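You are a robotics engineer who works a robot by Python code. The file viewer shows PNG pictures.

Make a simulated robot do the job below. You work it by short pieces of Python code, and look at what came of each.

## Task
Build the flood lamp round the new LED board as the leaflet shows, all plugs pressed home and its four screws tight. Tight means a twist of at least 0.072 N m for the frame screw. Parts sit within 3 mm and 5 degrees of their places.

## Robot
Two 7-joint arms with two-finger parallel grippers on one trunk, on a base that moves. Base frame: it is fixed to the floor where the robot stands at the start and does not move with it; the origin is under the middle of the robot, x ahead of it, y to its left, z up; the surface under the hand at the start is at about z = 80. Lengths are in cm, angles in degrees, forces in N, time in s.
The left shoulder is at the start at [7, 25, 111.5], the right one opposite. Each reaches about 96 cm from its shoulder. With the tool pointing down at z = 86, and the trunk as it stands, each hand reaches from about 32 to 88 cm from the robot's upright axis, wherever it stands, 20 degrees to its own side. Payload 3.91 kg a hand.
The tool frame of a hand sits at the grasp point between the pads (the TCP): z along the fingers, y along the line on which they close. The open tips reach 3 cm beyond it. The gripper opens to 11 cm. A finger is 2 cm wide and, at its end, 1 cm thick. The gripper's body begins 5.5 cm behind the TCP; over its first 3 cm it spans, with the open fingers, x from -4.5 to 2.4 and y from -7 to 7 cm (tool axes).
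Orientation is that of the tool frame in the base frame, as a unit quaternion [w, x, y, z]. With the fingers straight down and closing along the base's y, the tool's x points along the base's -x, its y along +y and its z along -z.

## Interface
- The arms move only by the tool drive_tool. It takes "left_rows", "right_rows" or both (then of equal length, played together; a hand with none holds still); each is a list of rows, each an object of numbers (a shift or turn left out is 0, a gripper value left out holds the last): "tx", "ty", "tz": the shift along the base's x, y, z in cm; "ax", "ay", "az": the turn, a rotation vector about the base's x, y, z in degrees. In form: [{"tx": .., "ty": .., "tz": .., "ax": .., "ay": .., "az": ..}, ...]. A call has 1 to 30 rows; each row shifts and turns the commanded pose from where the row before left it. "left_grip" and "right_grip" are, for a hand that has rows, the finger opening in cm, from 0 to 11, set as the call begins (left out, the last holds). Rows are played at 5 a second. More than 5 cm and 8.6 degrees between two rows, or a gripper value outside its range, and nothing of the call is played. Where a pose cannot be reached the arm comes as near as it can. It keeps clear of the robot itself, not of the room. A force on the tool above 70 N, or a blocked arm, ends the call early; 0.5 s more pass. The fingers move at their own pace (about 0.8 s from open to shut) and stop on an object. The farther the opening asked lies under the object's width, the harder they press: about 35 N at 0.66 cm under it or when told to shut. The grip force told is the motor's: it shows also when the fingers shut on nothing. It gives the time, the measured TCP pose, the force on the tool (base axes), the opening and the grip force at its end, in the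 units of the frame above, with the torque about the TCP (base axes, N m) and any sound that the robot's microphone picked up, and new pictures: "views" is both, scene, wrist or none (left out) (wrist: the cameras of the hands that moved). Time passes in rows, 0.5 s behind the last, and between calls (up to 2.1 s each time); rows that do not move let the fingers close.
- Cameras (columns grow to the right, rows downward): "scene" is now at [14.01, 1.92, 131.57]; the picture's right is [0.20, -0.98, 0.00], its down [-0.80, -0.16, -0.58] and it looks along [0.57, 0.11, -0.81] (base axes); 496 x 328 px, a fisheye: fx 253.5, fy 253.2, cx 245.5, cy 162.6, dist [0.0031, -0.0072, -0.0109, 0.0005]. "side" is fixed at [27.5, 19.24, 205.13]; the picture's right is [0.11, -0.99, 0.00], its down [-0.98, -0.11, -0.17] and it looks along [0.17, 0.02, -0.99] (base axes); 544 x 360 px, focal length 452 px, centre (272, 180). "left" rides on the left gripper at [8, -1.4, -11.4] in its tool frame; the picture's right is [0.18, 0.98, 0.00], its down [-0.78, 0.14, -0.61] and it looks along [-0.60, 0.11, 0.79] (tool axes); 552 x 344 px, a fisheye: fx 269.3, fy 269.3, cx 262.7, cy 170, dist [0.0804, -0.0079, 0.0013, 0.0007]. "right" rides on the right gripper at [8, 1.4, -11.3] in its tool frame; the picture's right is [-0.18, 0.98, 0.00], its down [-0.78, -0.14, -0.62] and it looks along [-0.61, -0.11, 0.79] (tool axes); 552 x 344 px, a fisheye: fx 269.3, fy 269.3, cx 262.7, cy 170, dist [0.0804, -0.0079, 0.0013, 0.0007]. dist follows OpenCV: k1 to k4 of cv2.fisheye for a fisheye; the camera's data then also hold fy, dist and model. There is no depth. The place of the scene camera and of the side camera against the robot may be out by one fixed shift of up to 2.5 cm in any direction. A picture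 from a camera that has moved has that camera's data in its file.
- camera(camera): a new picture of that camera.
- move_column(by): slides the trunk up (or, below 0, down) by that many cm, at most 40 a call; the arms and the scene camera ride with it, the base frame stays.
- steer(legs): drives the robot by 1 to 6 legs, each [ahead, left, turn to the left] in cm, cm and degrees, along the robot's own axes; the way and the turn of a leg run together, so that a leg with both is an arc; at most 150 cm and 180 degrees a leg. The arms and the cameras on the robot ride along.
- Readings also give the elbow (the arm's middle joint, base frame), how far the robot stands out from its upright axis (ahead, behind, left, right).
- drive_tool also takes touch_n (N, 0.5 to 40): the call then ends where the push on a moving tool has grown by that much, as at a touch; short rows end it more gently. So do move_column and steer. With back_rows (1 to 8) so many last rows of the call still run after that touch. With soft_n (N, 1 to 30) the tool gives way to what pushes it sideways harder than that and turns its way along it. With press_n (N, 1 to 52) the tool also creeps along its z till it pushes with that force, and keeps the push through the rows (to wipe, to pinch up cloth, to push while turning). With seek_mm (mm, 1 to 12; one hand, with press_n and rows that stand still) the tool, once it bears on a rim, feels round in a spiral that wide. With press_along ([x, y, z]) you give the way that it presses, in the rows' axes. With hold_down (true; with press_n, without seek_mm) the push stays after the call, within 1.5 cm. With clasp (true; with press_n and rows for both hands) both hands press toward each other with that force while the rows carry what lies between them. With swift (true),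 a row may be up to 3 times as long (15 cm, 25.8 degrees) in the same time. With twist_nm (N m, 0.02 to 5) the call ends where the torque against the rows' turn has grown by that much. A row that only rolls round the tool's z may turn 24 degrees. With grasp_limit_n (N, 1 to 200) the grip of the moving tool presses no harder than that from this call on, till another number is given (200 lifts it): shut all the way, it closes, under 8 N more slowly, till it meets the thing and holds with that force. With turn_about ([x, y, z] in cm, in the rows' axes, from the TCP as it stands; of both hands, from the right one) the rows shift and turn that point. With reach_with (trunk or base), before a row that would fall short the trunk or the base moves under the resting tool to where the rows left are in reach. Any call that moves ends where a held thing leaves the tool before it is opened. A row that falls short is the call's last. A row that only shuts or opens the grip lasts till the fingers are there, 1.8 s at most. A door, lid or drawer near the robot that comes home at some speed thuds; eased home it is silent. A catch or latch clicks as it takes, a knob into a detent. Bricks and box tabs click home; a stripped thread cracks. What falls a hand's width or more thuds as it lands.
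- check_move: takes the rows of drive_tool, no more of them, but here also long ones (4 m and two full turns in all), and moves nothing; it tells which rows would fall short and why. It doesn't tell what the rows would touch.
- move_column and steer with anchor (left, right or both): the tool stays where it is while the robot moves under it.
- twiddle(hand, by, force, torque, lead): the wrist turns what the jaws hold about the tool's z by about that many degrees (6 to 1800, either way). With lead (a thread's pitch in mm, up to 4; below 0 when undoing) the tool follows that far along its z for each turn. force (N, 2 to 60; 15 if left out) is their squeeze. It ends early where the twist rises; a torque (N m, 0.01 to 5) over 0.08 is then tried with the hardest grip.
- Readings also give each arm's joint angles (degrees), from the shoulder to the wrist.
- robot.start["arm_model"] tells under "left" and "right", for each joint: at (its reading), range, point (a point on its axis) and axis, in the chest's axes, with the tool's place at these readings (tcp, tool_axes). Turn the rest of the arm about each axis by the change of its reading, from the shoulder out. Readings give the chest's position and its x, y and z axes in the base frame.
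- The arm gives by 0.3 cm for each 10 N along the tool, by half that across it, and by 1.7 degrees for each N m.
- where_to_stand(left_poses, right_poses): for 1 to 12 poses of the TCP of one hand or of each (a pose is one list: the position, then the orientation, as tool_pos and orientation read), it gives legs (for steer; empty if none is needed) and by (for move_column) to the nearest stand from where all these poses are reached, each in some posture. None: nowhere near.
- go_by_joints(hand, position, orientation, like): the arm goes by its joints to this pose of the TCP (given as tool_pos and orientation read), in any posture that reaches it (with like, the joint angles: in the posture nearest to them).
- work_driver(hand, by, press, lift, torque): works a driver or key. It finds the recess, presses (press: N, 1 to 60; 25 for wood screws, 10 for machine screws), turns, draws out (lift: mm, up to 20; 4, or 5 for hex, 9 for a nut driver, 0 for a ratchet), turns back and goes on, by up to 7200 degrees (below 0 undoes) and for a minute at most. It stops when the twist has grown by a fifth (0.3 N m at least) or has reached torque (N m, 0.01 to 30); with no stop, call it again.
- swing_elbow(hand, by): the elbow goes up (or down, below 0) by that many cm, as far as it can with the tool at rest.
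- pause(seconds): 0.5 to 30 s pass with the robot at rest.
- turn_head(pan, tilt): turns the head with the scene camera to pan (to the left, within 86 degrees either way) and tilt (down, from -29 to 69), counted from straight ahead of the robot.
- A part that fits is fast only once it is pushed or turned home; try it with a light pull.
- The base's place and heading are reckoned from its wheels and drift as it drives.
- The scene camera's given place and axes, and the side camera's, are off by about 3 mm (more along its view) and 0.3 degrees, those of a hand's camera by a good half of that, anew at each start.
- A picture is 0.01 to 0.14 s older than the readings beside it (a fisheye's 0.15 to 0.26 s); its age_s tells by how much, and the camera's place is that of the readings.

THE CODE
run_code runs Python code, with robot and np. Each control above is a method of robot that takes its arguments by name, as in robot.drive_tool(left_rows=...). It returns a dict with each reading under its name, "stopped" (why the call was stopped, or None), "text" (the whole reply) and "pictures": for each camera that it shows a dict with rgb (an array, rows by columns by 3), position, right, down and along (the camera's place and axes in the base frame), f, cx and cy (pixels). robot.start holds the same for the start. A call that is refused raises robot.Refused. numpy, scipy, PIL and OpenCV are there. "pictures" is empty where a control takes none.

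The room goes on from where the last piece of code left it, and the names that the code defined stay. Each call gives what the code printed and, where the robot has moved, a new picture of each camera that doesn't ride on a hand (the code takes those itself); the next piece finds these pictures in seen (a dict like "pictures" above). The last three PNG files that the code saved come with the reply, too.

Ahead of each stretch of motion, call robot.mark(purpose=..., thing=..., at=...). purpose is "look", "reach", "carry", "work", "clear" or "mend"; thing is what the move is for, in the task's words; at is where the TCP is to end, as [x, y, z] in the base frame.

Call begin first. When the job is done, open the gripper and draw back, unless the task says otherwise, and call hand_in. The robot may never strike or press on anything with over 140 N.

Request:
begin()

```text
The code runs in /workdir/runs/start0.
clock: 0.0
left_tool_pos: [34.72, 42.84, 117.33]
left_orientation: [0.001, -0.001, 1.0, 0.0]
left_wrist_force: [0.5, -0.9, 0.3]
left_moment: [-0.02, 0.02, 0.0]
left_grip_width: 11.0
left_grasp_force: 0.0
left_joint angles: [18.7, 113.8, 10.9, 121.8, 126.1, -101.8, 34.0]
left_elbow: [3.48, 61.2, 127.65]
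right_tool_pos: [57.94, 0.74, 107.22]
right_orientation: [-0.001, 0.0, 1.0, -0.001]
right_wrist_force: [-0.3, -0.3, 0.3]
right_moment: [0.02, 0.02, 0.0]
right_grip_width: 11.0
right_grasp_force: 0.0
right_joint angles: [91.7, 13.2, -69.9, 87.5, -89.3, 110.5, -105.3]
right_elbow: [46.18, -32.25, 113.54]
trunk travel left (down, up): [-55.0, 39.0]
robot x, y, heading: [0.06, -0.03, -0.1]
stands out: [62.6, 29.0, 70.2, 39.8]
chest position: [0.26, 0.12, 111.53]
chest axes: [[1.0, 0.0, -0.0031], [0.0, 1.0, -0.0016], [0.0031, 0.0016, 1.0]]
head pan, tilt: [11.3, 54.1]
at 0 s; pictures: scene, side
```

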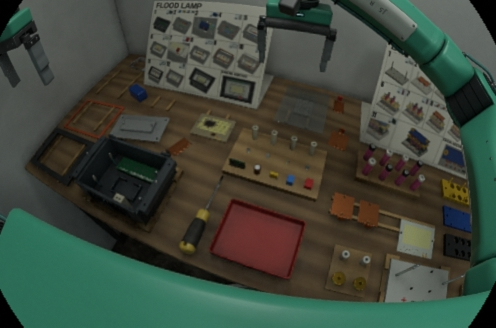

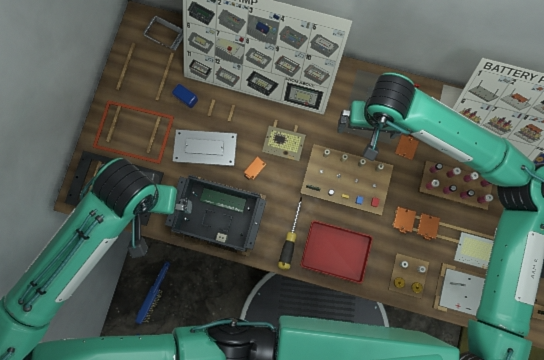

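```python
import numpy as np, cv2
from PIL import Image
print(robot.start.keys())
for k,v in robot.start.items():
    if k not in ('pictures','text'): print(k, v)
P={}
for c in ['scene','side','left','right']:
    r=robot.camera(camera=c)
    p=r['pictures'][c]
    P[c]=p
    print(c,{k:(v if k!='rgb' else v.shape) for k,v in p.items()})
def save(img,name,s=2,box=None):
    im=Image.fromarray(img)
    if box: im=im.crop(box)
    im=im.resize((int(im.width*s),int(im.height*s)),Image.LANCZOS)
    im.save(name)
save(P['side']['rgb'],'side.png',3)
save(P['left']['rgb'],'left.png',2.5)
save(P['right']['rgb'],'right.png',2.5)
```

```text
dict_keys(['stopped', 'text', 'clock', 'left_tool_pos', 'left_orientation', 'left_wrist_force', 'left_moment', 'left_grip_width', 'left_grasp_force', 'left_joint angles', 'left_elbow', 'right_tool_pos', 'right_orientation', 'right_wrist_force', 'right_moment', 'right_grip_width', 'right_grasp_force', 'right_joint angles', 'right_elbow', 'trunk travel left (down, up)', 'robot x, y, heading', 'stands out', 'chest position', 'chest axes', 'head pan, tilt', 'pictures', 'arm_model'])
stopped None
clock 0.0
left_tool_pos [34.72, 42.84, 117.33]
left_orientation [0.001, -0.001, 1.0, 0.0]
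left_wrist_force [0.5, -0.9, 0.3]
left_moment [-0.02, 0.02, 0.0]
left_grip_width 11.0
left_grasp_force 0.0
left_joint angles [18.7, 113.8, 10.9, 121.8, 126.1, -101.8, 34.0]
left_elbow [3.48, 61.2, 127.65]
right_tool_pos [57.94, 0.74, 107.22]
right_orientation [-0.001, 0.0, 1.0, -0.001]
right_wrist_force [-0.3, -0.3, 0.3]
right_moment [0.02, 0.02, 0.0]
right_grip_width 11.0
right_grasp_force 0.0
right_joint angles [91.7, 13.2, -69.9, 87.5, -89.3, 110.5, -105.3]
right_elbow [46.18, -32.25, 113.54]
trunk travel left (down, up) [-55.0, 39.0]
robot x, y, heading [0.06, -0.03, -0.1]
stands out [62.6, 29.0, 70.2, 39.8]
chest position [0.26, 0.12, 111.53]
chest axes [[1.0, 0.0, -0.0031], [0.0, 1.0, -0.0016], [0.0031, 0.0016, 1.0]]
head pan, tilt [11.3, 54.1]
arm_model {'left': {'at': [18.7, 113.82, 10.94, 121.83, 126.07, -101.77, 33.99], 'range': [[-66.0, 170.0], [-23.0, 147.0], [-147.0, 147.0], [2.0, 144.0], [-164.0, 164.0], [-115.0, 115.0], [-172.0, 172.0]], 'point': [[6.65, 17.27, 0.08], [6.65, 24.83, 0.09], [5.09, 35.8, 4.69], [3.17, 61.24, 16.4], [13.47, 56.23, 20.01], [33.86, 42.44, 25.22], [33.89, 42.45, 19.72]], 'axis': [[0.0, -1.0, -0.0016], [0.9462, -0.0005, 0.3235], [0.1307, -0.9142, -0.3835], [0.4702, 0.3977, -0.7879], [-0.8105, 0.5478, -0.2071], [-0.5591, -0.8291, -0.0049], [-0.0053, -0.0023, 1.0]], 'slides': [False, False, False, False, False, False, False], 'tcp': [33.96, 42.49, 6.22], 'tool_axes': [[-1.0, 0.0001, -0.0053], [0.0001, 1.0, 0.0023], [0.0053, 0.0023, -1.0]]}, 'right': {'at': [91.72, 13.22, -69.91, 87.47, -89.27, 110.47, -105.34], 'range': [[-66.0, 170.0], [-23.0, 147.0], [-147.0, 147.0], [2.0, 144.0], [-164.0, 164.0], [-115.0, 115.0], [-172.0, 172.0]], 'point': [[6.65, -17.61, 0.03], [6.65, -25.17, 0.01], [18.33, -27.92, 0.4], [45.98, -32.5, 1.99], [50.82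, -22.35, 6.2], [57.01, 0.37, 15.08], [57.04, 0.38, 9.58]], 'axis': [[0.0, -1.0, -0.0016], [0.0331, 0.0016, -0.9995], [0.973, -0.2287, 0.0319], [-0.1096, -0.3358, 0.9355], [0.246, 0.9027, 0.3529], [-0.9644, 0.2645, -0.0044], [0.0051, 0.002, -1.0]], 'slides': [False, False, False, False, False, False, False], 'tcp': [57.11, 0.41, -3.92], 'tool_axes': [[-1.0, 0.0, -0.0051], [0.0, 1.0, 0.002], [0.0051, 0.002, -1.0]]}}
scene {'position': array([ 14.01,   1.92, 131.57]), 'right': array([ 1.958e-01, -9.806e-01,  9.000e-04]), 'down': array([-0.7962, -0.1595, -0.5837]), 'along': array([ 0.5725,  0.1135, -0.812 ]), 'f': 253.5, 'cx': 245.5, 'cy': 162.6, 'fy': 253.2, 'dist': array([ 0.0031, -0.0072, -0.0109,  0.0005]), 'model': 'fisheye', 'age_s': 0.211, 'rgb': (328, 496, 3)}
side {'position': array([ 27.5 ,  19.24, 205.13]), 'right': array([ 0.1109, -0.9938,  0.    ]), 'down': array([-0.9794, -0.1093, -0.1699]), 'along': array([ 0.1688,  0.0188, -0.9855]), 'f': 452.4, 'cx': 272.0, 'cy': 180.0, 'age_s': 0.087, 'rgb': (360, 544, 3)}
left {'position': array([ 26.62,  41.42, 128.76]), 'right': array([-0.1783,  0.984 , -0.0029]), 'down': array([0.7749, 0.1422, 0.6159]), 'along': array([ 0.6065,  0.1075, -0.7878]), 'f': 269.3, 'cx': 262.7, 'cy': 170.0, 'fy': 269.3, 'dist': array([ 0.0804, -0.0079,  0.0013,  0.0007]), 'model': 'fisheye', 'age_s': 0.182, 'rgb': (344, 552, 3)}
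right {'position': array([ 49.88,   2.12, 118.47]), 'right': array([ 0.1782,  0.984 , -0.0011]), 'down': array([ 0.7763, -0.1399,  0.6146]), 'along': array([ 0.6047, -0.1103, -0.7889]), 'f': 269.3, 'cx': 262.7, 'cy': 170.0, 'fy': 269.3, 'dist': array([ 0.0804, -0.0079,  0.0013,  0.0007]), 'model': 'fisheye', 'age_s': 0.198, 'rgb': (344, 552, 3)}
at 0 s; pictures: side.png, left.png, right.png
```

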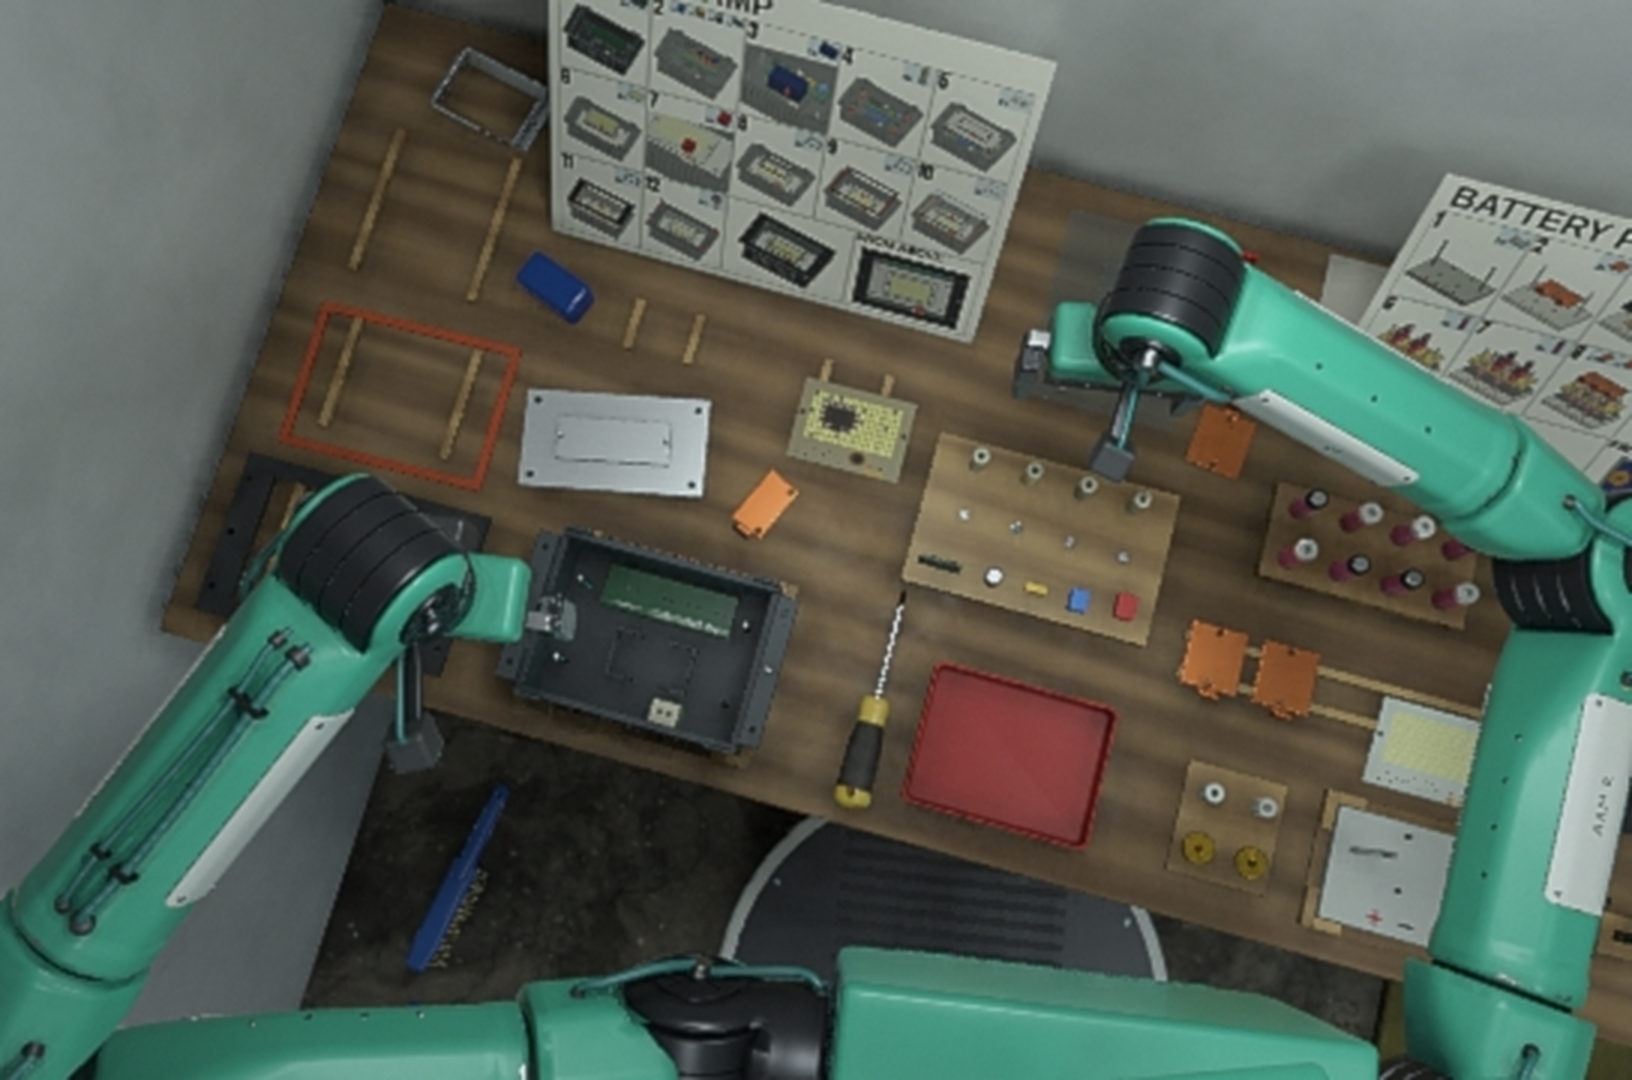

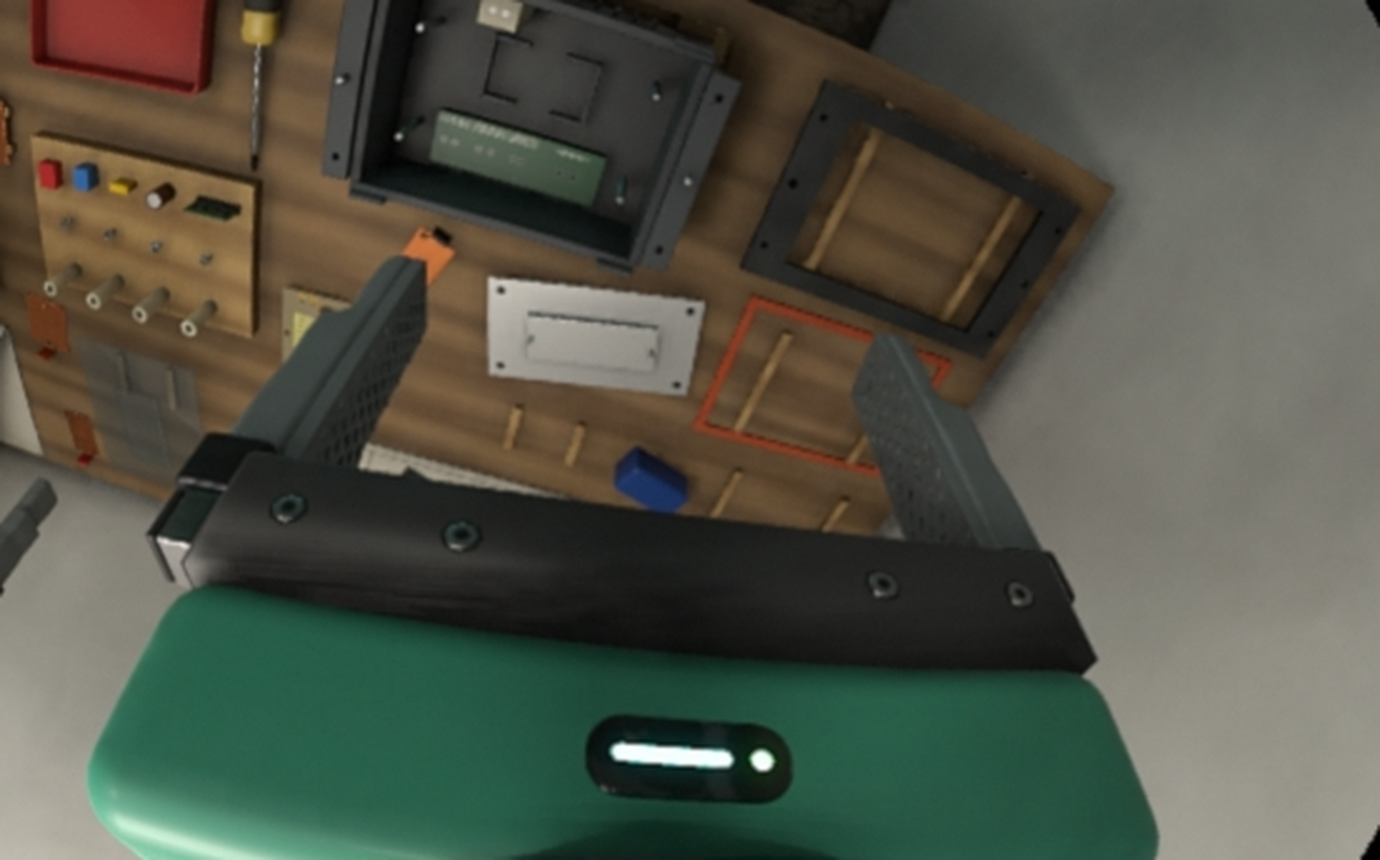

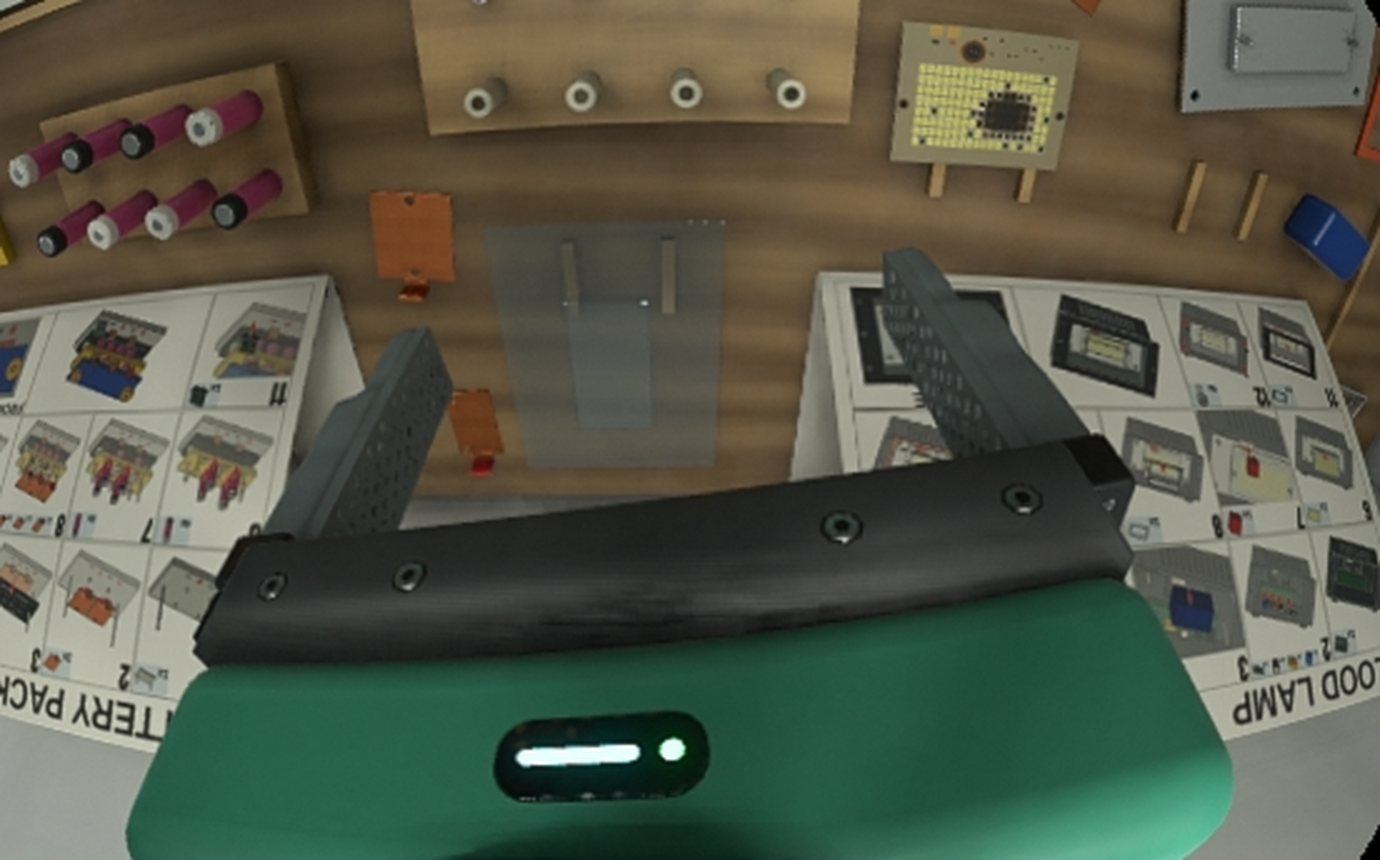

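```python
from scipy.spatial.transform import Rotation as Rot
def cam(c,n=1):
    ps=[robot.camera(camera=c)['pictures'][c] for _ in range(n)]
    p=dict(ps[-1]); p['rgb']=np.clip(np.mean([q['rgb'].astype(float) for q in ps],0)+.5,0,255).astype(np.uint8)
    return p
def proj(p,X):
    X=np.asarray(X,float); d=X-p['position']
    x=d@p['right']; y=d@p['down']; z=d@p['along']
    if p.get('model')=='fisheye':
        r=np.hypot(x,y); th=np.arctan2(r,z); k=p['dist']
        td=th*(1+k[0]*th**2+k[1]*th**4+k[2]*th**6+k[3]*th**8)
        s=td/np.maximum(r,1e-9)
        return np.stack([p['cx']+p['f']*x*s,p['cy']+p.get('fy',p['f'])*y*s],-1)
    return np.stack([p['cx']+p['f']*x/z,p['cy']+p['f']*y/z],-1)
def ray(p,uv):
    uv=np.asarray(uv,float)
    x=(uv[...,0]-p['cx'])/p['f']; y=(uv[...,1]-p['cy'])/p.get('fy',p['f'])
    if p.get('model')=='fisheye':
        td=np.hypot(x,y); th=td.copy(); k=p['dist']
        for _ in range(20):
            f=th*(1+k[0]*th**2+k[1]*th**4+k[2]*th**6+k[3]*th**8)-td
            df=1+3*k[0]*th**2+5*k[1]*th**4+7*k[2]*th**6+9*k[3]*th**8
            th=th-f/df
        s=np.sin(th)/np.maximum(td,1e-9)
        d=(x*s)[...,None]*p['right']+(y*s)[...,None]*p['down']+np.cos(th)[...,None]*p['along']
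    else:
        d=x[...,None]*p['right']+y[...,None]*p['down']+p['along']
    return d/np.linalg.norm(d,axis=-1,keepdims=True)
def onz(p,uv,z):
    d=ray(p,uv); t=(z-p['position'][2])/d[...,2]
    return p['position']+d*np.asarray(t)[...,None]
def tri(obs):
    A=np.zeros((3,3)); b=np.zeros(3)
    for p,uv in obs:
        d=ray(p,uv); M=np.eye(3)-np.outer(d,d); A+=M; b+=M@p['position']
    X=np.linalg.solve(A,b)
    return X,[np.round(proj(p,X)-uv,1) for p,uv in obs]
def plane_view(p,O,U,V,w,h,s):
    # O: top-left 3d, U,V unit vectors, w,h in cm, s px/cm
    jj,ii=np.meshgrid((np.arange(int(w*s))+.5)/s,(np.arange(int(h*s))+.5)/s)
    X=np.asarray(O)+jj[...,None]*np.asarray(U)+ii[...,None]*np.asarray(V)
    uv=proj(p,X).astype(np.float32)
    return cv2.remap(p['rgb'],uv[...,0],uv[...,1],cv2.INTER_CUBIC)
def gam(img,g=0.7):
    return (255*(img/255.)**g).astype(np.uint8)
def top(p,x0,x1,y0,y1,z,s,name=None,g=0.7,step=None):
    # picture up=+x, left=+y
    im=gam(plane_view(p,[x1,y1,z],[0,-1,0],[-1,0,0],y1-y0,x1-x0,s),g).copy()
    step=step or (5 if s<30 else 1)
    for x in np.arange(np.ceil(x0/step)*step,x1,step):
        r=int((x1-x)*s); cv2.line(im,(0,r),(14,r),(255,255,0),1); cv2.putText(im,'%g'%x,(16,r+4),0,.45,(255,255,0),1)
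        for y in np.arange(np.ceil(y0/step)*step,y1,step):
            c=int((y1-y)*s); cv2.circle(im,(c,r),1,(0,255,255),-1)
    for y in np.arange(np.ceil(y0/step)*step,y1,step):
        c=int((y1-y)*s); cv2.line(im,(c,0),(c,14),(255,255,0),1); cv2.putText(im,'%g'%y,(c-10,28),0,.45,(255,255,0),1)
    if name: Image.fromarray(im).save(name)
    return im
S0=cam('side',8); C0=cam('scene',8); L0=cam('left',8); R0=cam('right',8)
save(gam(S0['rgb']),'a.png',8,(175,0,360,120))
save(gam(C0['rgb']),'b.png',10,(135,0,280,115))
top(S0,20,100,-50,70,80,13,'c.png')
```

```text
at 0 s; pictures: a.png, b.png, c.png
```

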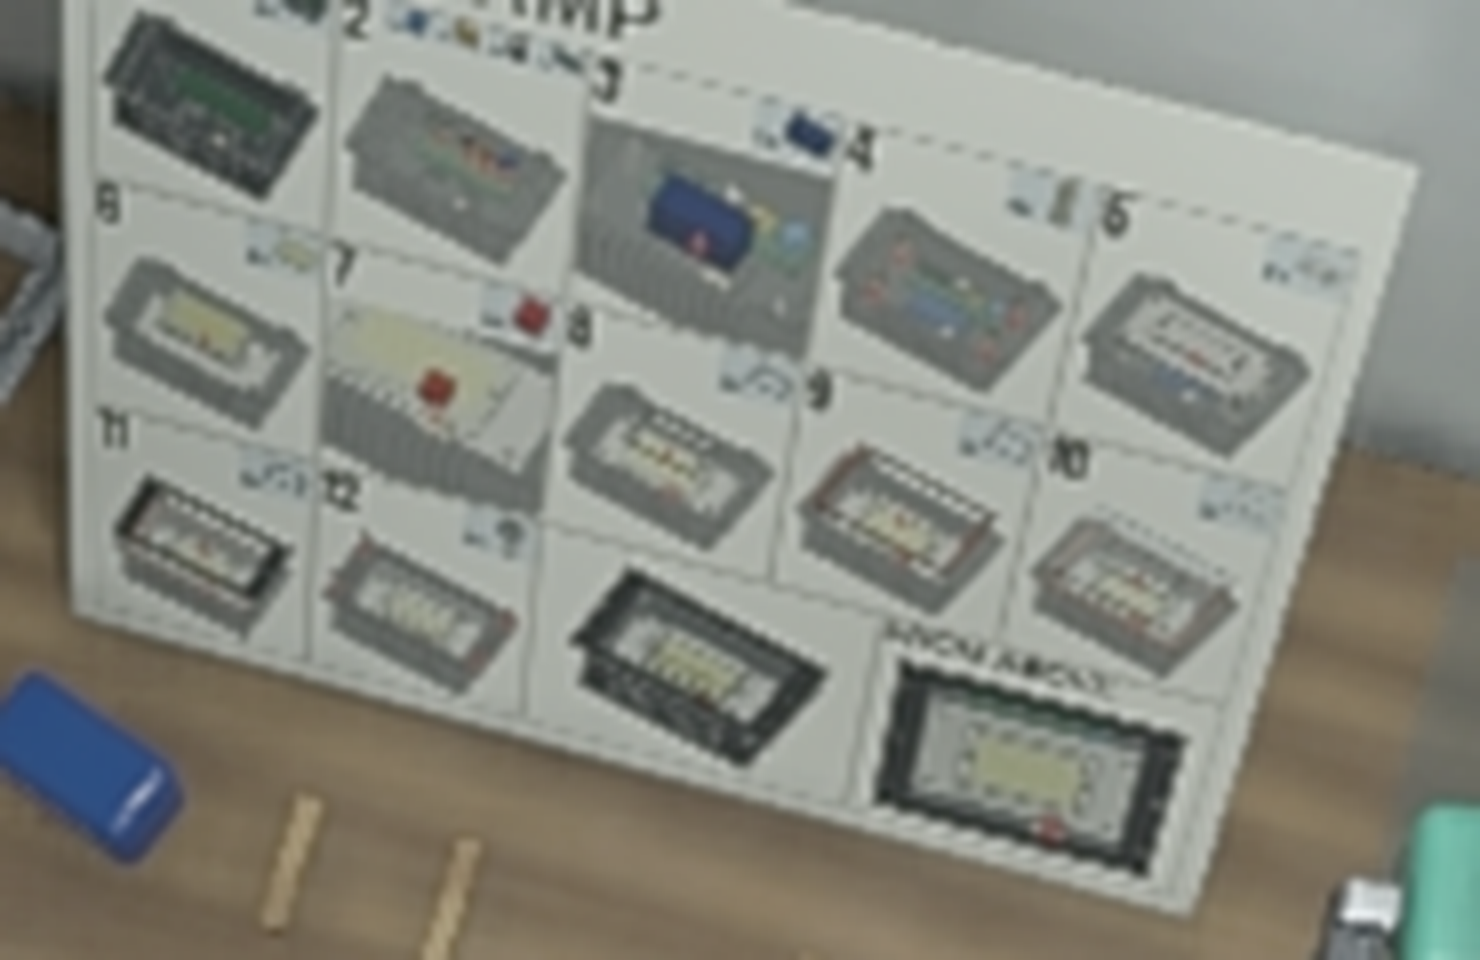

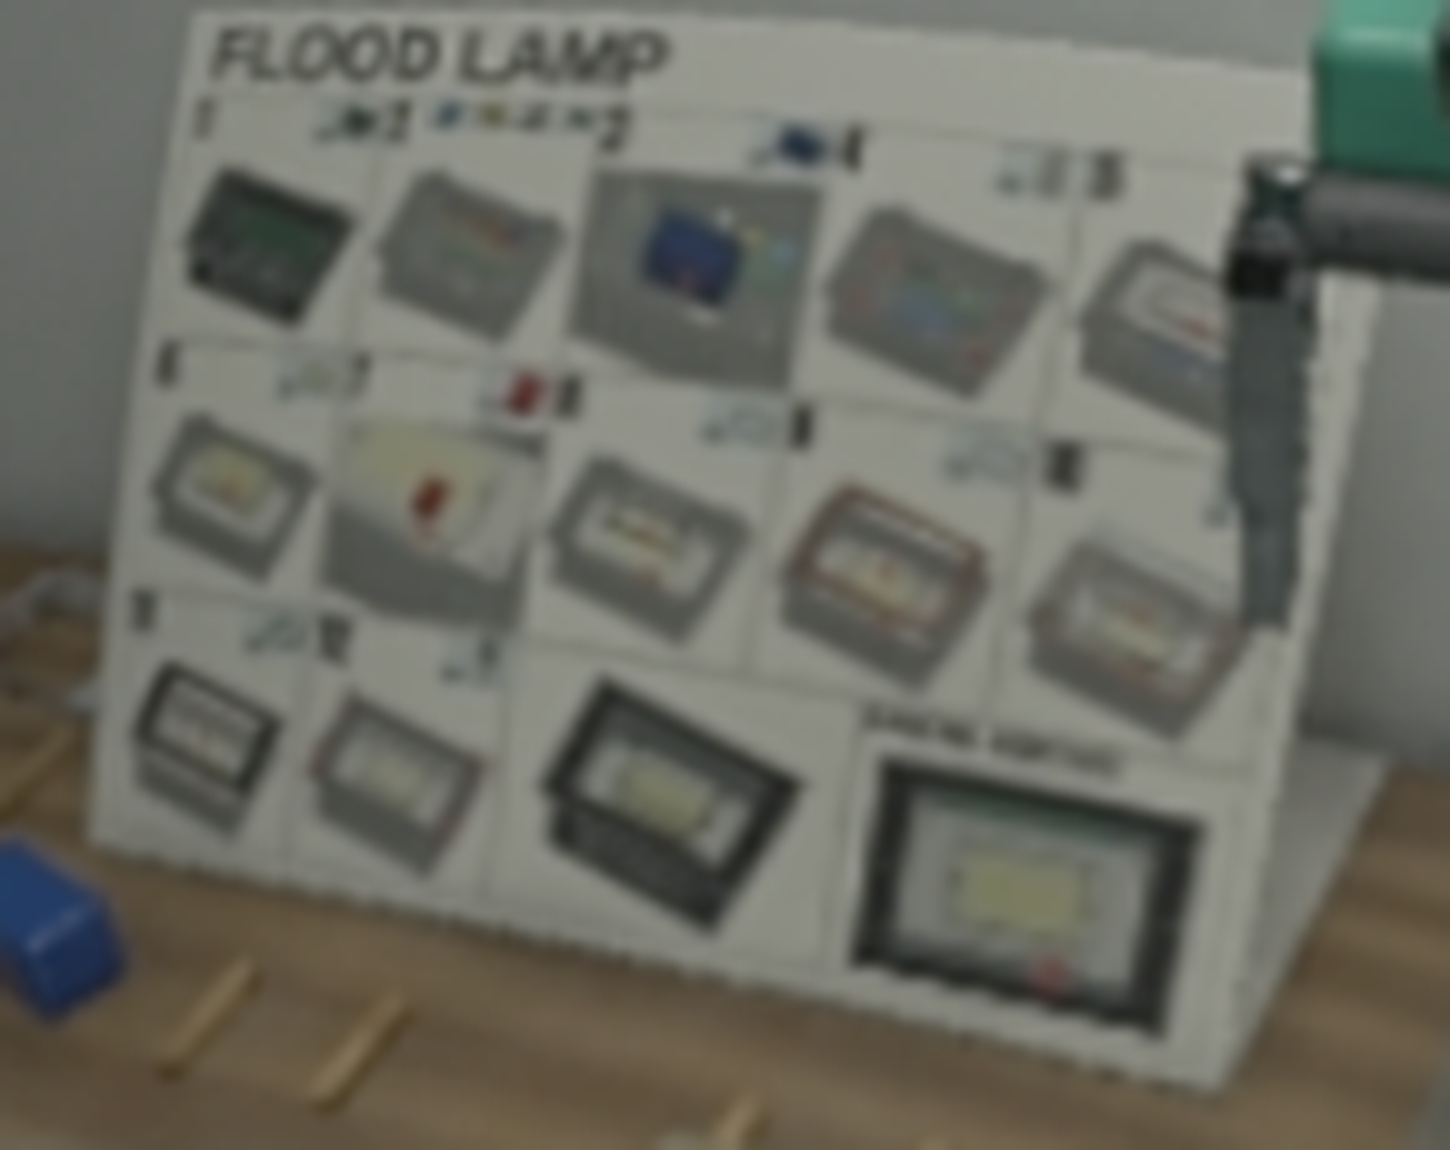

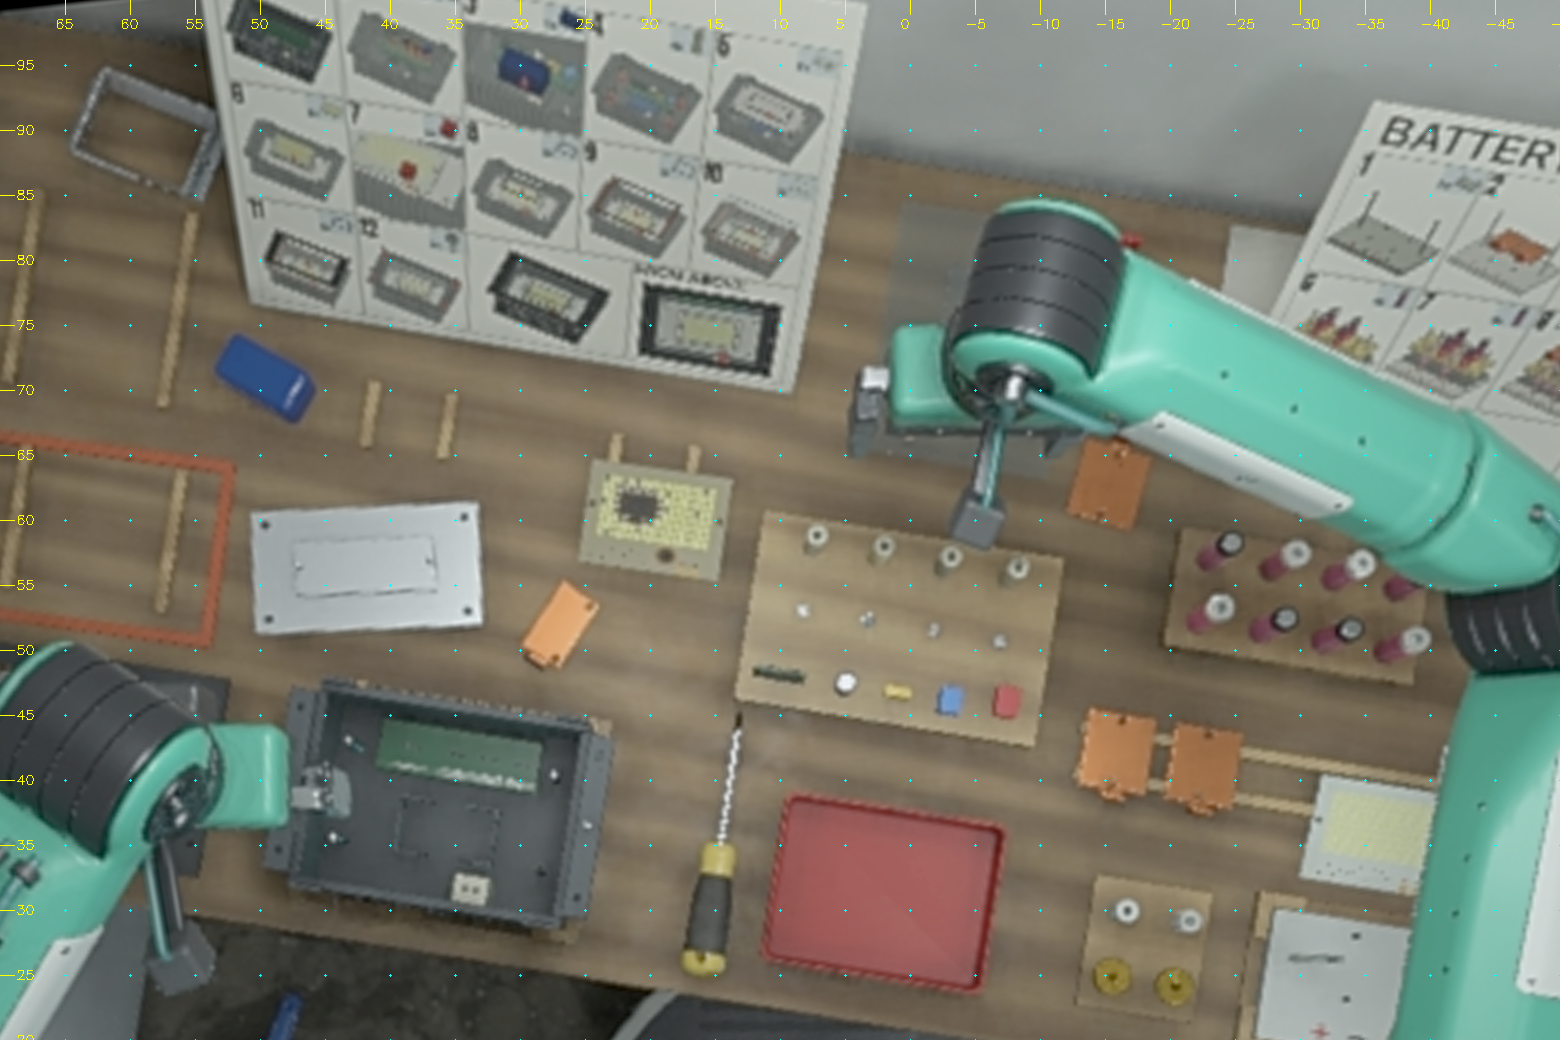

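```python
def crop(p,box,s,name=None,g=0.7,pts=None,tick=10):
    im=Image.fromarray(gam(p['rgb'],g)).crop(box); im=np.array(im.resize((im.width*s,im.height*s),Image.BICUBIC))
    for u in range((box[0]//tick+1)*tick,box[2],tick):
        c=int((u-box[0]+.5)*s); cv2.line(im,(c,0),(c,8),(255,255,0),1); cv2.putText(im,str(u),(c-12,20),0,.4,(255,255,0),1)
    for v in range((box[1]//tick+1)*tick,box[3],tick):
        r=int((v-box[1]+.5)*s); cv2.line(im,(0,r),(8,r),(255,255,0),1); cv2.putText(im,str(v),(10,r+4),0,.4,(255,255,0),1)
    if pts is not None:
        for u,v in pts: cv2.circle(im,(int((u-box[0]+.5)*s),int((v-box[1]+.5)*s)),2,(255,0,255),-1)
    if name: Image.fromarray(im).save(name)
    return im
print(tri([(S0,(323.5,114)),(C0,(257,108.5)),(R0,(327.5,108.5))]))
print(tri([(S0,(183.7,76)),(C0,(143.4,83.5)),(R0,(522,120))]))
print(tri([(S0,(351.7,20.2)),(C0,(275,8))]))
# hand cams only: plate holes
print('hole',tri([(L0,(200,146)),(R0,(477.5,37.5))]))
print('hole',tri([(L0,(270.5,153.5)),(R0,(542,36))]))
print('hole',tri([(S0,(232.3,135)),(C0,(164,122))]))
top(L0,25,80,-15,80,80,16,'a.png')
top(R0,45,90,-45,55,80,15,'b.png')
save(gam(C0['rgb']),'c.png',3)
```

```text
(array([68.93545014,  9.11547871, 81.40928531]), [array([0. , 1.1]), array([1. , 0.8]), array([2.7, 2.8])])
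(array([76.01336031, 50.61334905, 81.02380141]), [array([-0.7,  1. ]), array([1.4, 1.1]), array([2.1, 2.6])])
(array([ 83.7218396 ,   7.21269054, 107.56369999]), [array([-1.6,  0.3]), array([ 1.4, -0.2])])
hole (array([59.10219576, 33.62655185, 81.321402  ]), [array([-0.1, -0.3]), array([0.2, 0.4])])
hole (array([58.44133515, 48.7325762 , 81.28129506]), [array([-0. , -0.1]), array([0. , 0.1])])
hole (array([59.93991545, 34.75926993, 80.86449129]), [array([-2. ,  1.4]), array([ 2.2, -1. ])])
at 0 s; pictures: a.png, b.png, c.png
```

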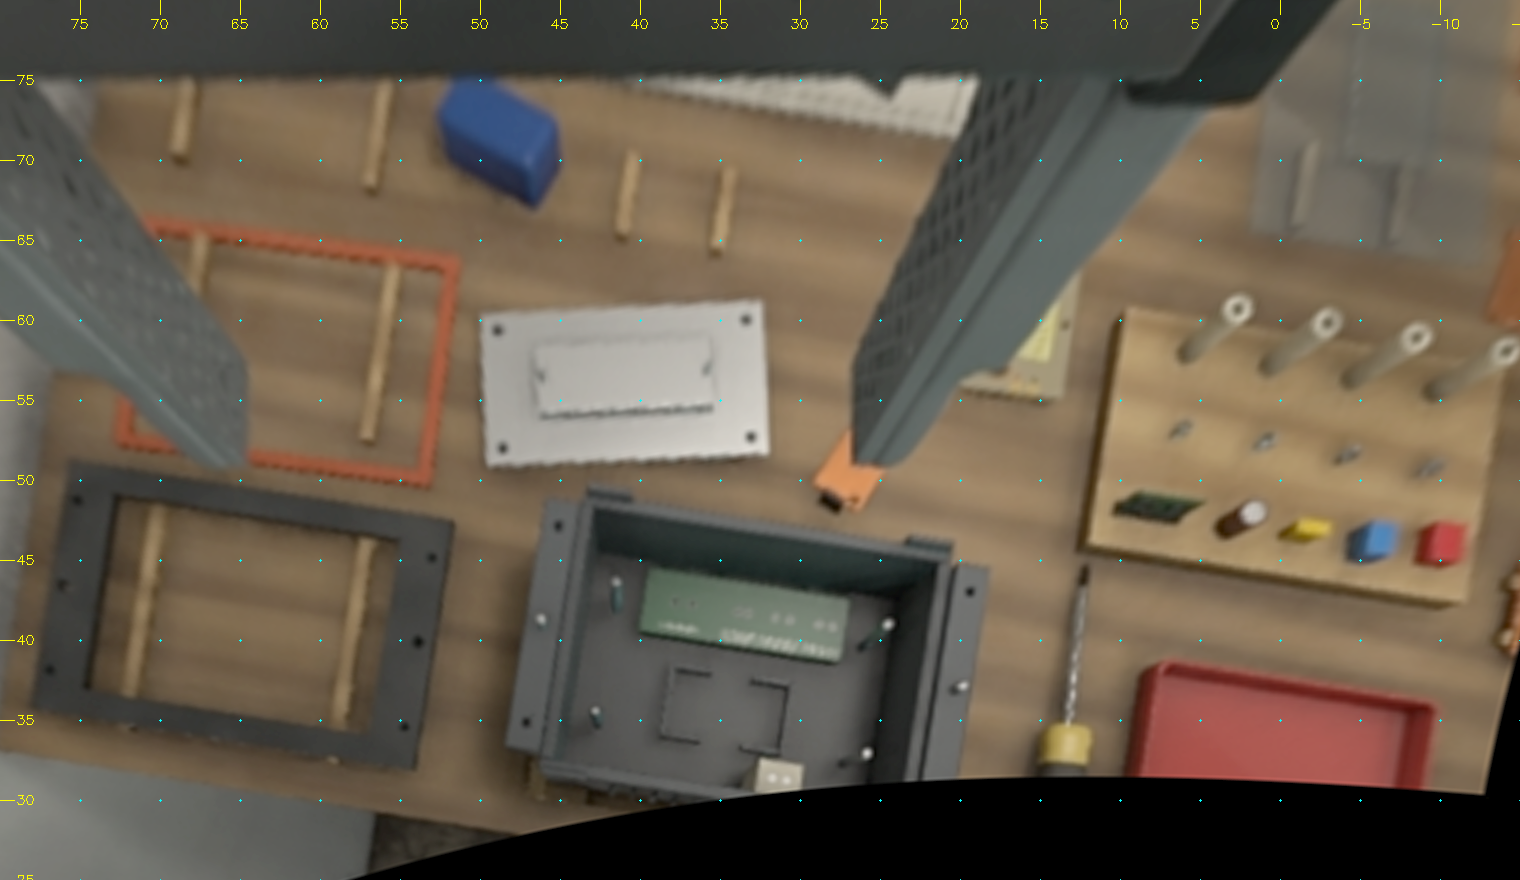

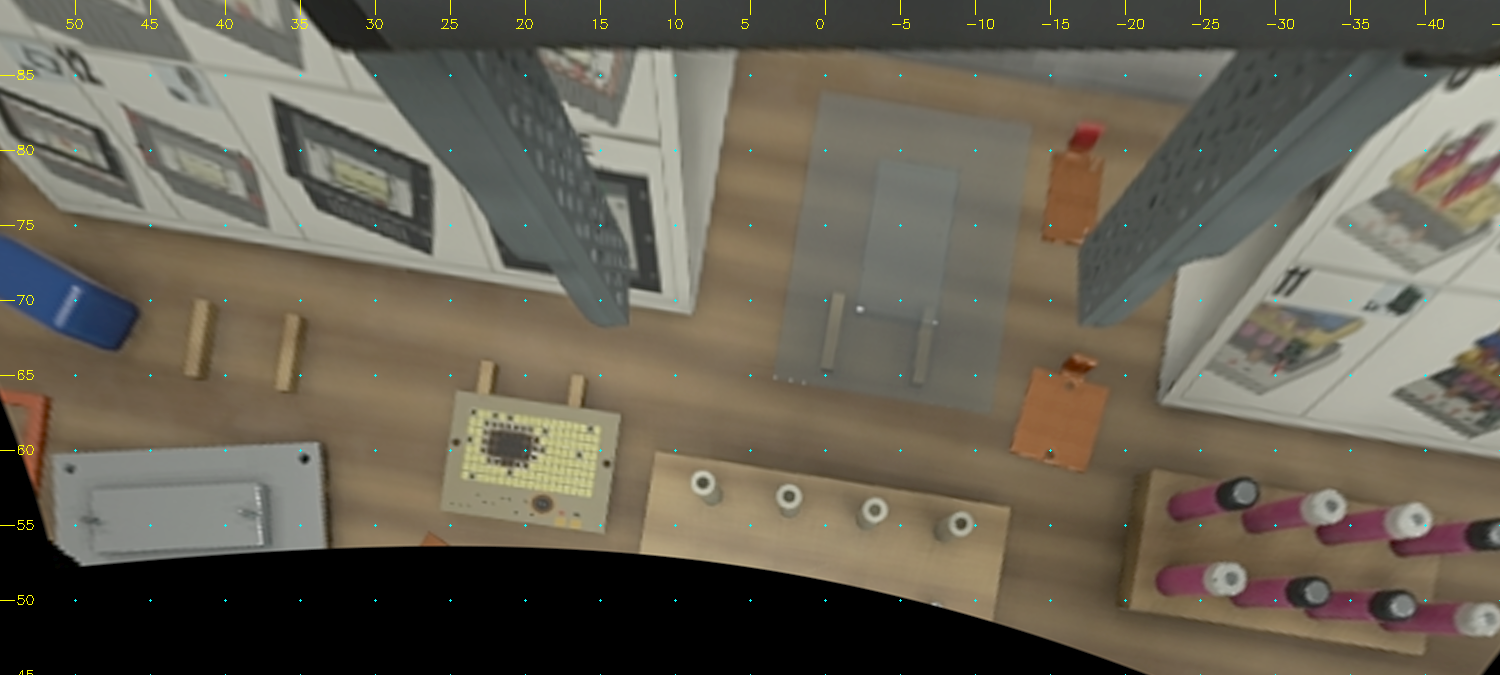

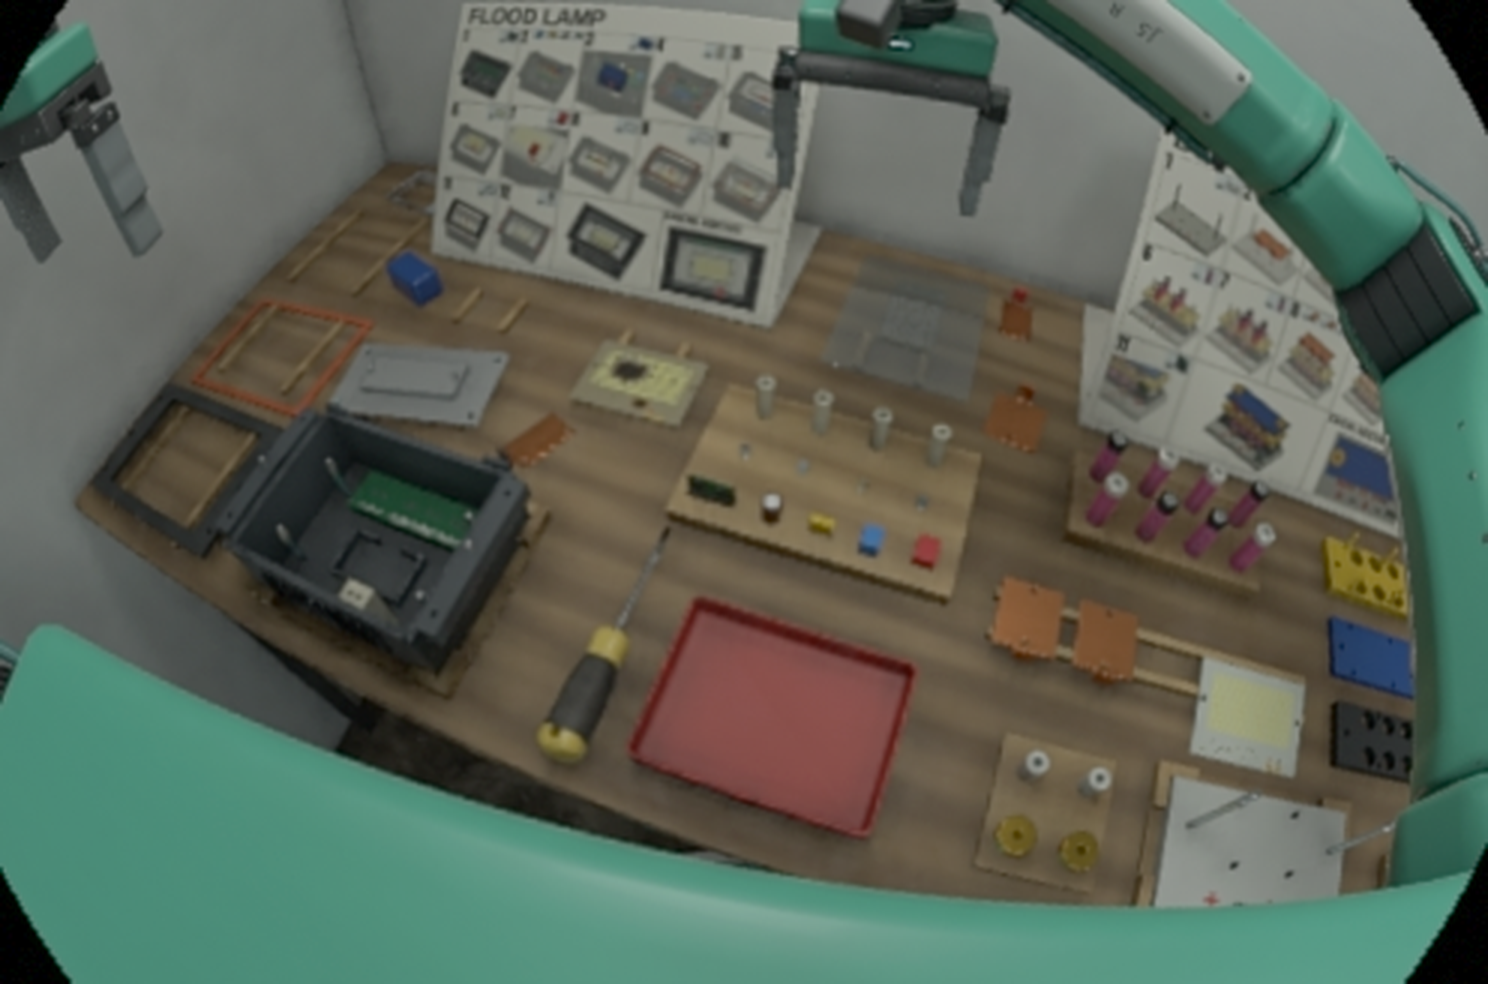

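```python
from scipy.spatial.transform import Slerp
ST=dict(robot.start)
def upd(r):
    for k,v in r.items():
        if k not in('pictures',): ST[k]=v
    return r
def q2R(q): return Rot.from_quat([q[1],q[2],q[3],q[0]])
def R2q(R):
    q=R.as_quat(); return [float(q[3]),float(q[0]),float(q[1]),float(q[2])]
RD=Rot.from_euler('y',180,degrees=True)
def ori(yaw=0,tilt=0,roll=0):
    return Rot.from_euler('z',yaw,degrees=True)*Rot.from_euler('y',-tilt,degrees=True)*Rot.from_euler('x',roll,degrees=True)*RD
def ypr(R):
    e=(R*RD.inv()).as_euler('ZYX',degrees=True); return np.round([e[0],-e[1],e[2]],2)
def pose(h): return np.array(ST[h+'_tool_pos'],float), q2R(ST[h+'_orientation'])
def show(r=None,h=None):
    r=r or ST
    for hh in ([h] if h else ['left','right']):
        print(hh,r[hh+'_tool_pos'],'ypr',ypr(q2R(r[hh+'_orientation'])),'F',r[hh+'_wrist_force'],'M',r[hh+'_moment'],'w',r[hh+'_grip_width'],'g',r[hh+'_grasp_force'],'J',r[hh+'_joint angles'],'elb',r[hh+'_elbow'])
    std={'clock','trunk','robot','stands','chest','head'}
    ex=[l for l in r['text'].split('\n') if not(l.startswith('left_') or l.startswith('right_') or l.split(' ')[0].strip(':') in std)]
    print(' t',r.get('clock'),'stopped',r['stopped'],ex)
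def path(p0,R0_,wps,v=4.0,w=8.0,rad=4.0,nmin=2):
    # wps: list of (pos,R or None); rounded corners, eased; returns poses
    ps=[np.array(p0,float)]+[np.array(a[0],float) for a in wps]
    Rs=[R0_]
    for a in wps: Rs.append(a[1] if a[1] is not None else Rs[-1])
    n=len(ps)
    def at(s):
        i=min(int(s),n-2); f=s-i
        dR=(Rs[i+1]*Rs[i].inv()).as_rotvec()
        return ps[i]+(ps[i+1]-ps[i])*f, Rot.from_rotvec(dR*f)*Rs[i]
    L=[max(np.linalg.norm(ps[i+1]-ps[i]),1e-6) for i in range(n-1)]
    D=[]
    for s in np.linspace(0,n-1,200*(n-1)+1):
        p,R=at(s); k=int(round(s))
        if 0<k<n-1:
            a=min(.5,rad/L[k-1]); b=min(.5,rad/L[k])
            if k-a<s<k+b:
                t=(s-k+a)/a/2 if s<k else .5+(s-k)/b/2
                p=(1-t)**2*at(k-a)[0]+2*t*(1-t)*ps[k]+t*t*at(k+b)[0]
        D.append((p,R))
    c=[0]
    for i in range(1,len(D)):
        c.append(c[-1]+max(np.linalg.norm(D[i][0]-D[i-1][0])/v,np.degrees((D[i][1]*D[i-1][1].inv()).magnitude())/w,1e-9))
    c=np.array(c); T=c[-1]
    N=max(nmin,int(np.ceil(T+1.5)))
    while True:
        wts=np.ones(N); 
        if N>=3: wts[0]=.5; wts[-1]=.35
        if N>=5: wts[-2]=.75
        if wts.sum()>=T: break
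        N+=1
    tt=np.cumsum(wts)/wts.sum()*T
    out=[]
    for t in tt:
        j=min(max(np.searchsorted(c,t),1),len(c)-1); f=np.clip((t-c[j-1])/(c[j]-c[j-1]),0,1)
        dR=(D[j][1]*D[j-1][1].inv()).as_rotvec()
        out.append((D[j-1][0]+(D[j][0]-D[j-1][0])*f,Rot.from_rotvec(dR*f)*D[j-1][1]))
    out[-1]=(ps[-1],Rs[-1])
    return out
def torows(p0,R0_,poses):
    rows=[]
    for p,R in poses:
        d=p-p0; a=np.degrees((R*R0_.inv()).as_rotvec())
        rows.append(dict(tx=float(d[0]),ty=float(d[1]),tz=float(d[2]),ax=float(a[0]),ay=float(a[1]),az=float(a[2])))
        p0,R0_=p,R
    return rows
def plan(h,wps,**k):
    p,R=pose(h); return torows(p,R,path(p,R,wps,**k))
def chk(h,wps,**k):
    rows=plan(h,wps,**k)
    if len(rows)>30: rows=plan(h,wps,v=8,w=16)
    r=robot.check_move(**{h+'_rows':rows}); print(len(rows),r['text']); return r
def go(h,wps,grip=None,v=4.0,w=8.0,rad=4.0,nmin=2,quiet=False,**k):
    rows=plan(h,wps,v=v,w=w,rad=rad,nmin=nmin)
    for i in range(0,len(rows),30):
        a={h+'_rows':rows[i:i+30]}
        if grip is not None and i==0: a[h+'_grip']=grip
        r=upd(robot.drive_tool(**a,**k))
        if r['stopped']: break
    if not quiet: show(r,h)
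    return r
def mark(purpose,thing,at): robot.mark(purpose=purpose,thing=thing,at=[float(x) for x in at])
CAMOFF={'left':np.array([8,-1.4,-11.4]),'right':np.array([8,1.4,-11.3])}
BL=np.array([76,50.7,80.]); LU=np.array([-.167,-.986,0]); LW=np.array([.986*.47,-.167*.47,.883]); LN=np.cross(LU,LW); print(LN)
def leafpose(u,w,d=21,tilt=42,yaw=-9.6,h='left'):
    R=ori(yaw,tilt); c=BL+u*LU+w*LW+d*LN
    p=c-R.apply(CAMOFF[h])
    print('tcp',p.round(1),'tip clearance',[round((p+R.apply([-1,s*6.5,3])-BL)@LN,1) for s in(1,-1)])
    return p,R
p,R=leafpose(14,20)
chk('left',[(p,R)])
```

```text
[-0.870638    0.147461    0.47003995]
tcp [ 78.3  37.5 104.4] tip clearance [np.float64(4.4), np.float64(4.4)]
13 every row is in reach
at 0 s; pictures: scene, side
```

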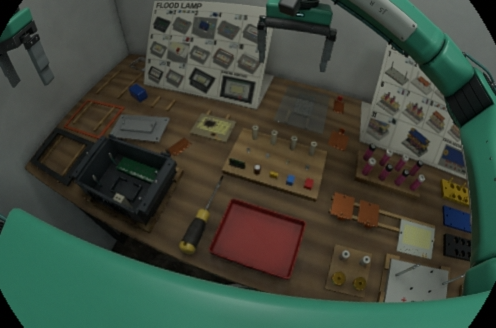

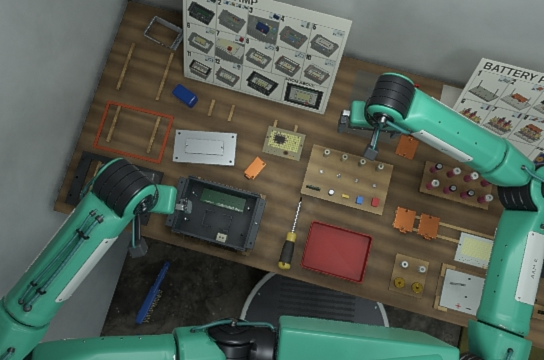

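```python
mark('look','leaflet',p)
go('left',[(p,R)])
LF1=cam('left',8)
def leaf(p,u0,u1,w0,w1,s,name): 
    im=plane_view(p,BL+u0*LU+w1*LW,LU,-LW,u1-u0,w1-w0,s); Image.fromarray(gam(im,.85)).save(name)
save(LF1['rgb'],'a.png',2.5)
leaf(LF1,0,32,8,31,48,'b.png')
```

```text
left [78.21, 37.46, 104.56] ypr [-9.53 42.12 -0.14] F [0.1, 0.2, 0.4] M [0.0, 0.0, 0.0] w 11.0 g 0.0 J [-50.5, 137.8, 36.1, 83.0, 106.9, -31.1, 22.5] elb [31.67, 50.85, 129.76]
 t 3.8 stopped None ["left joints allow a turn about the tool's z of: [190.0, -160.0]"]
at 4 s; pictures: scene, side, a.png, b.png
```

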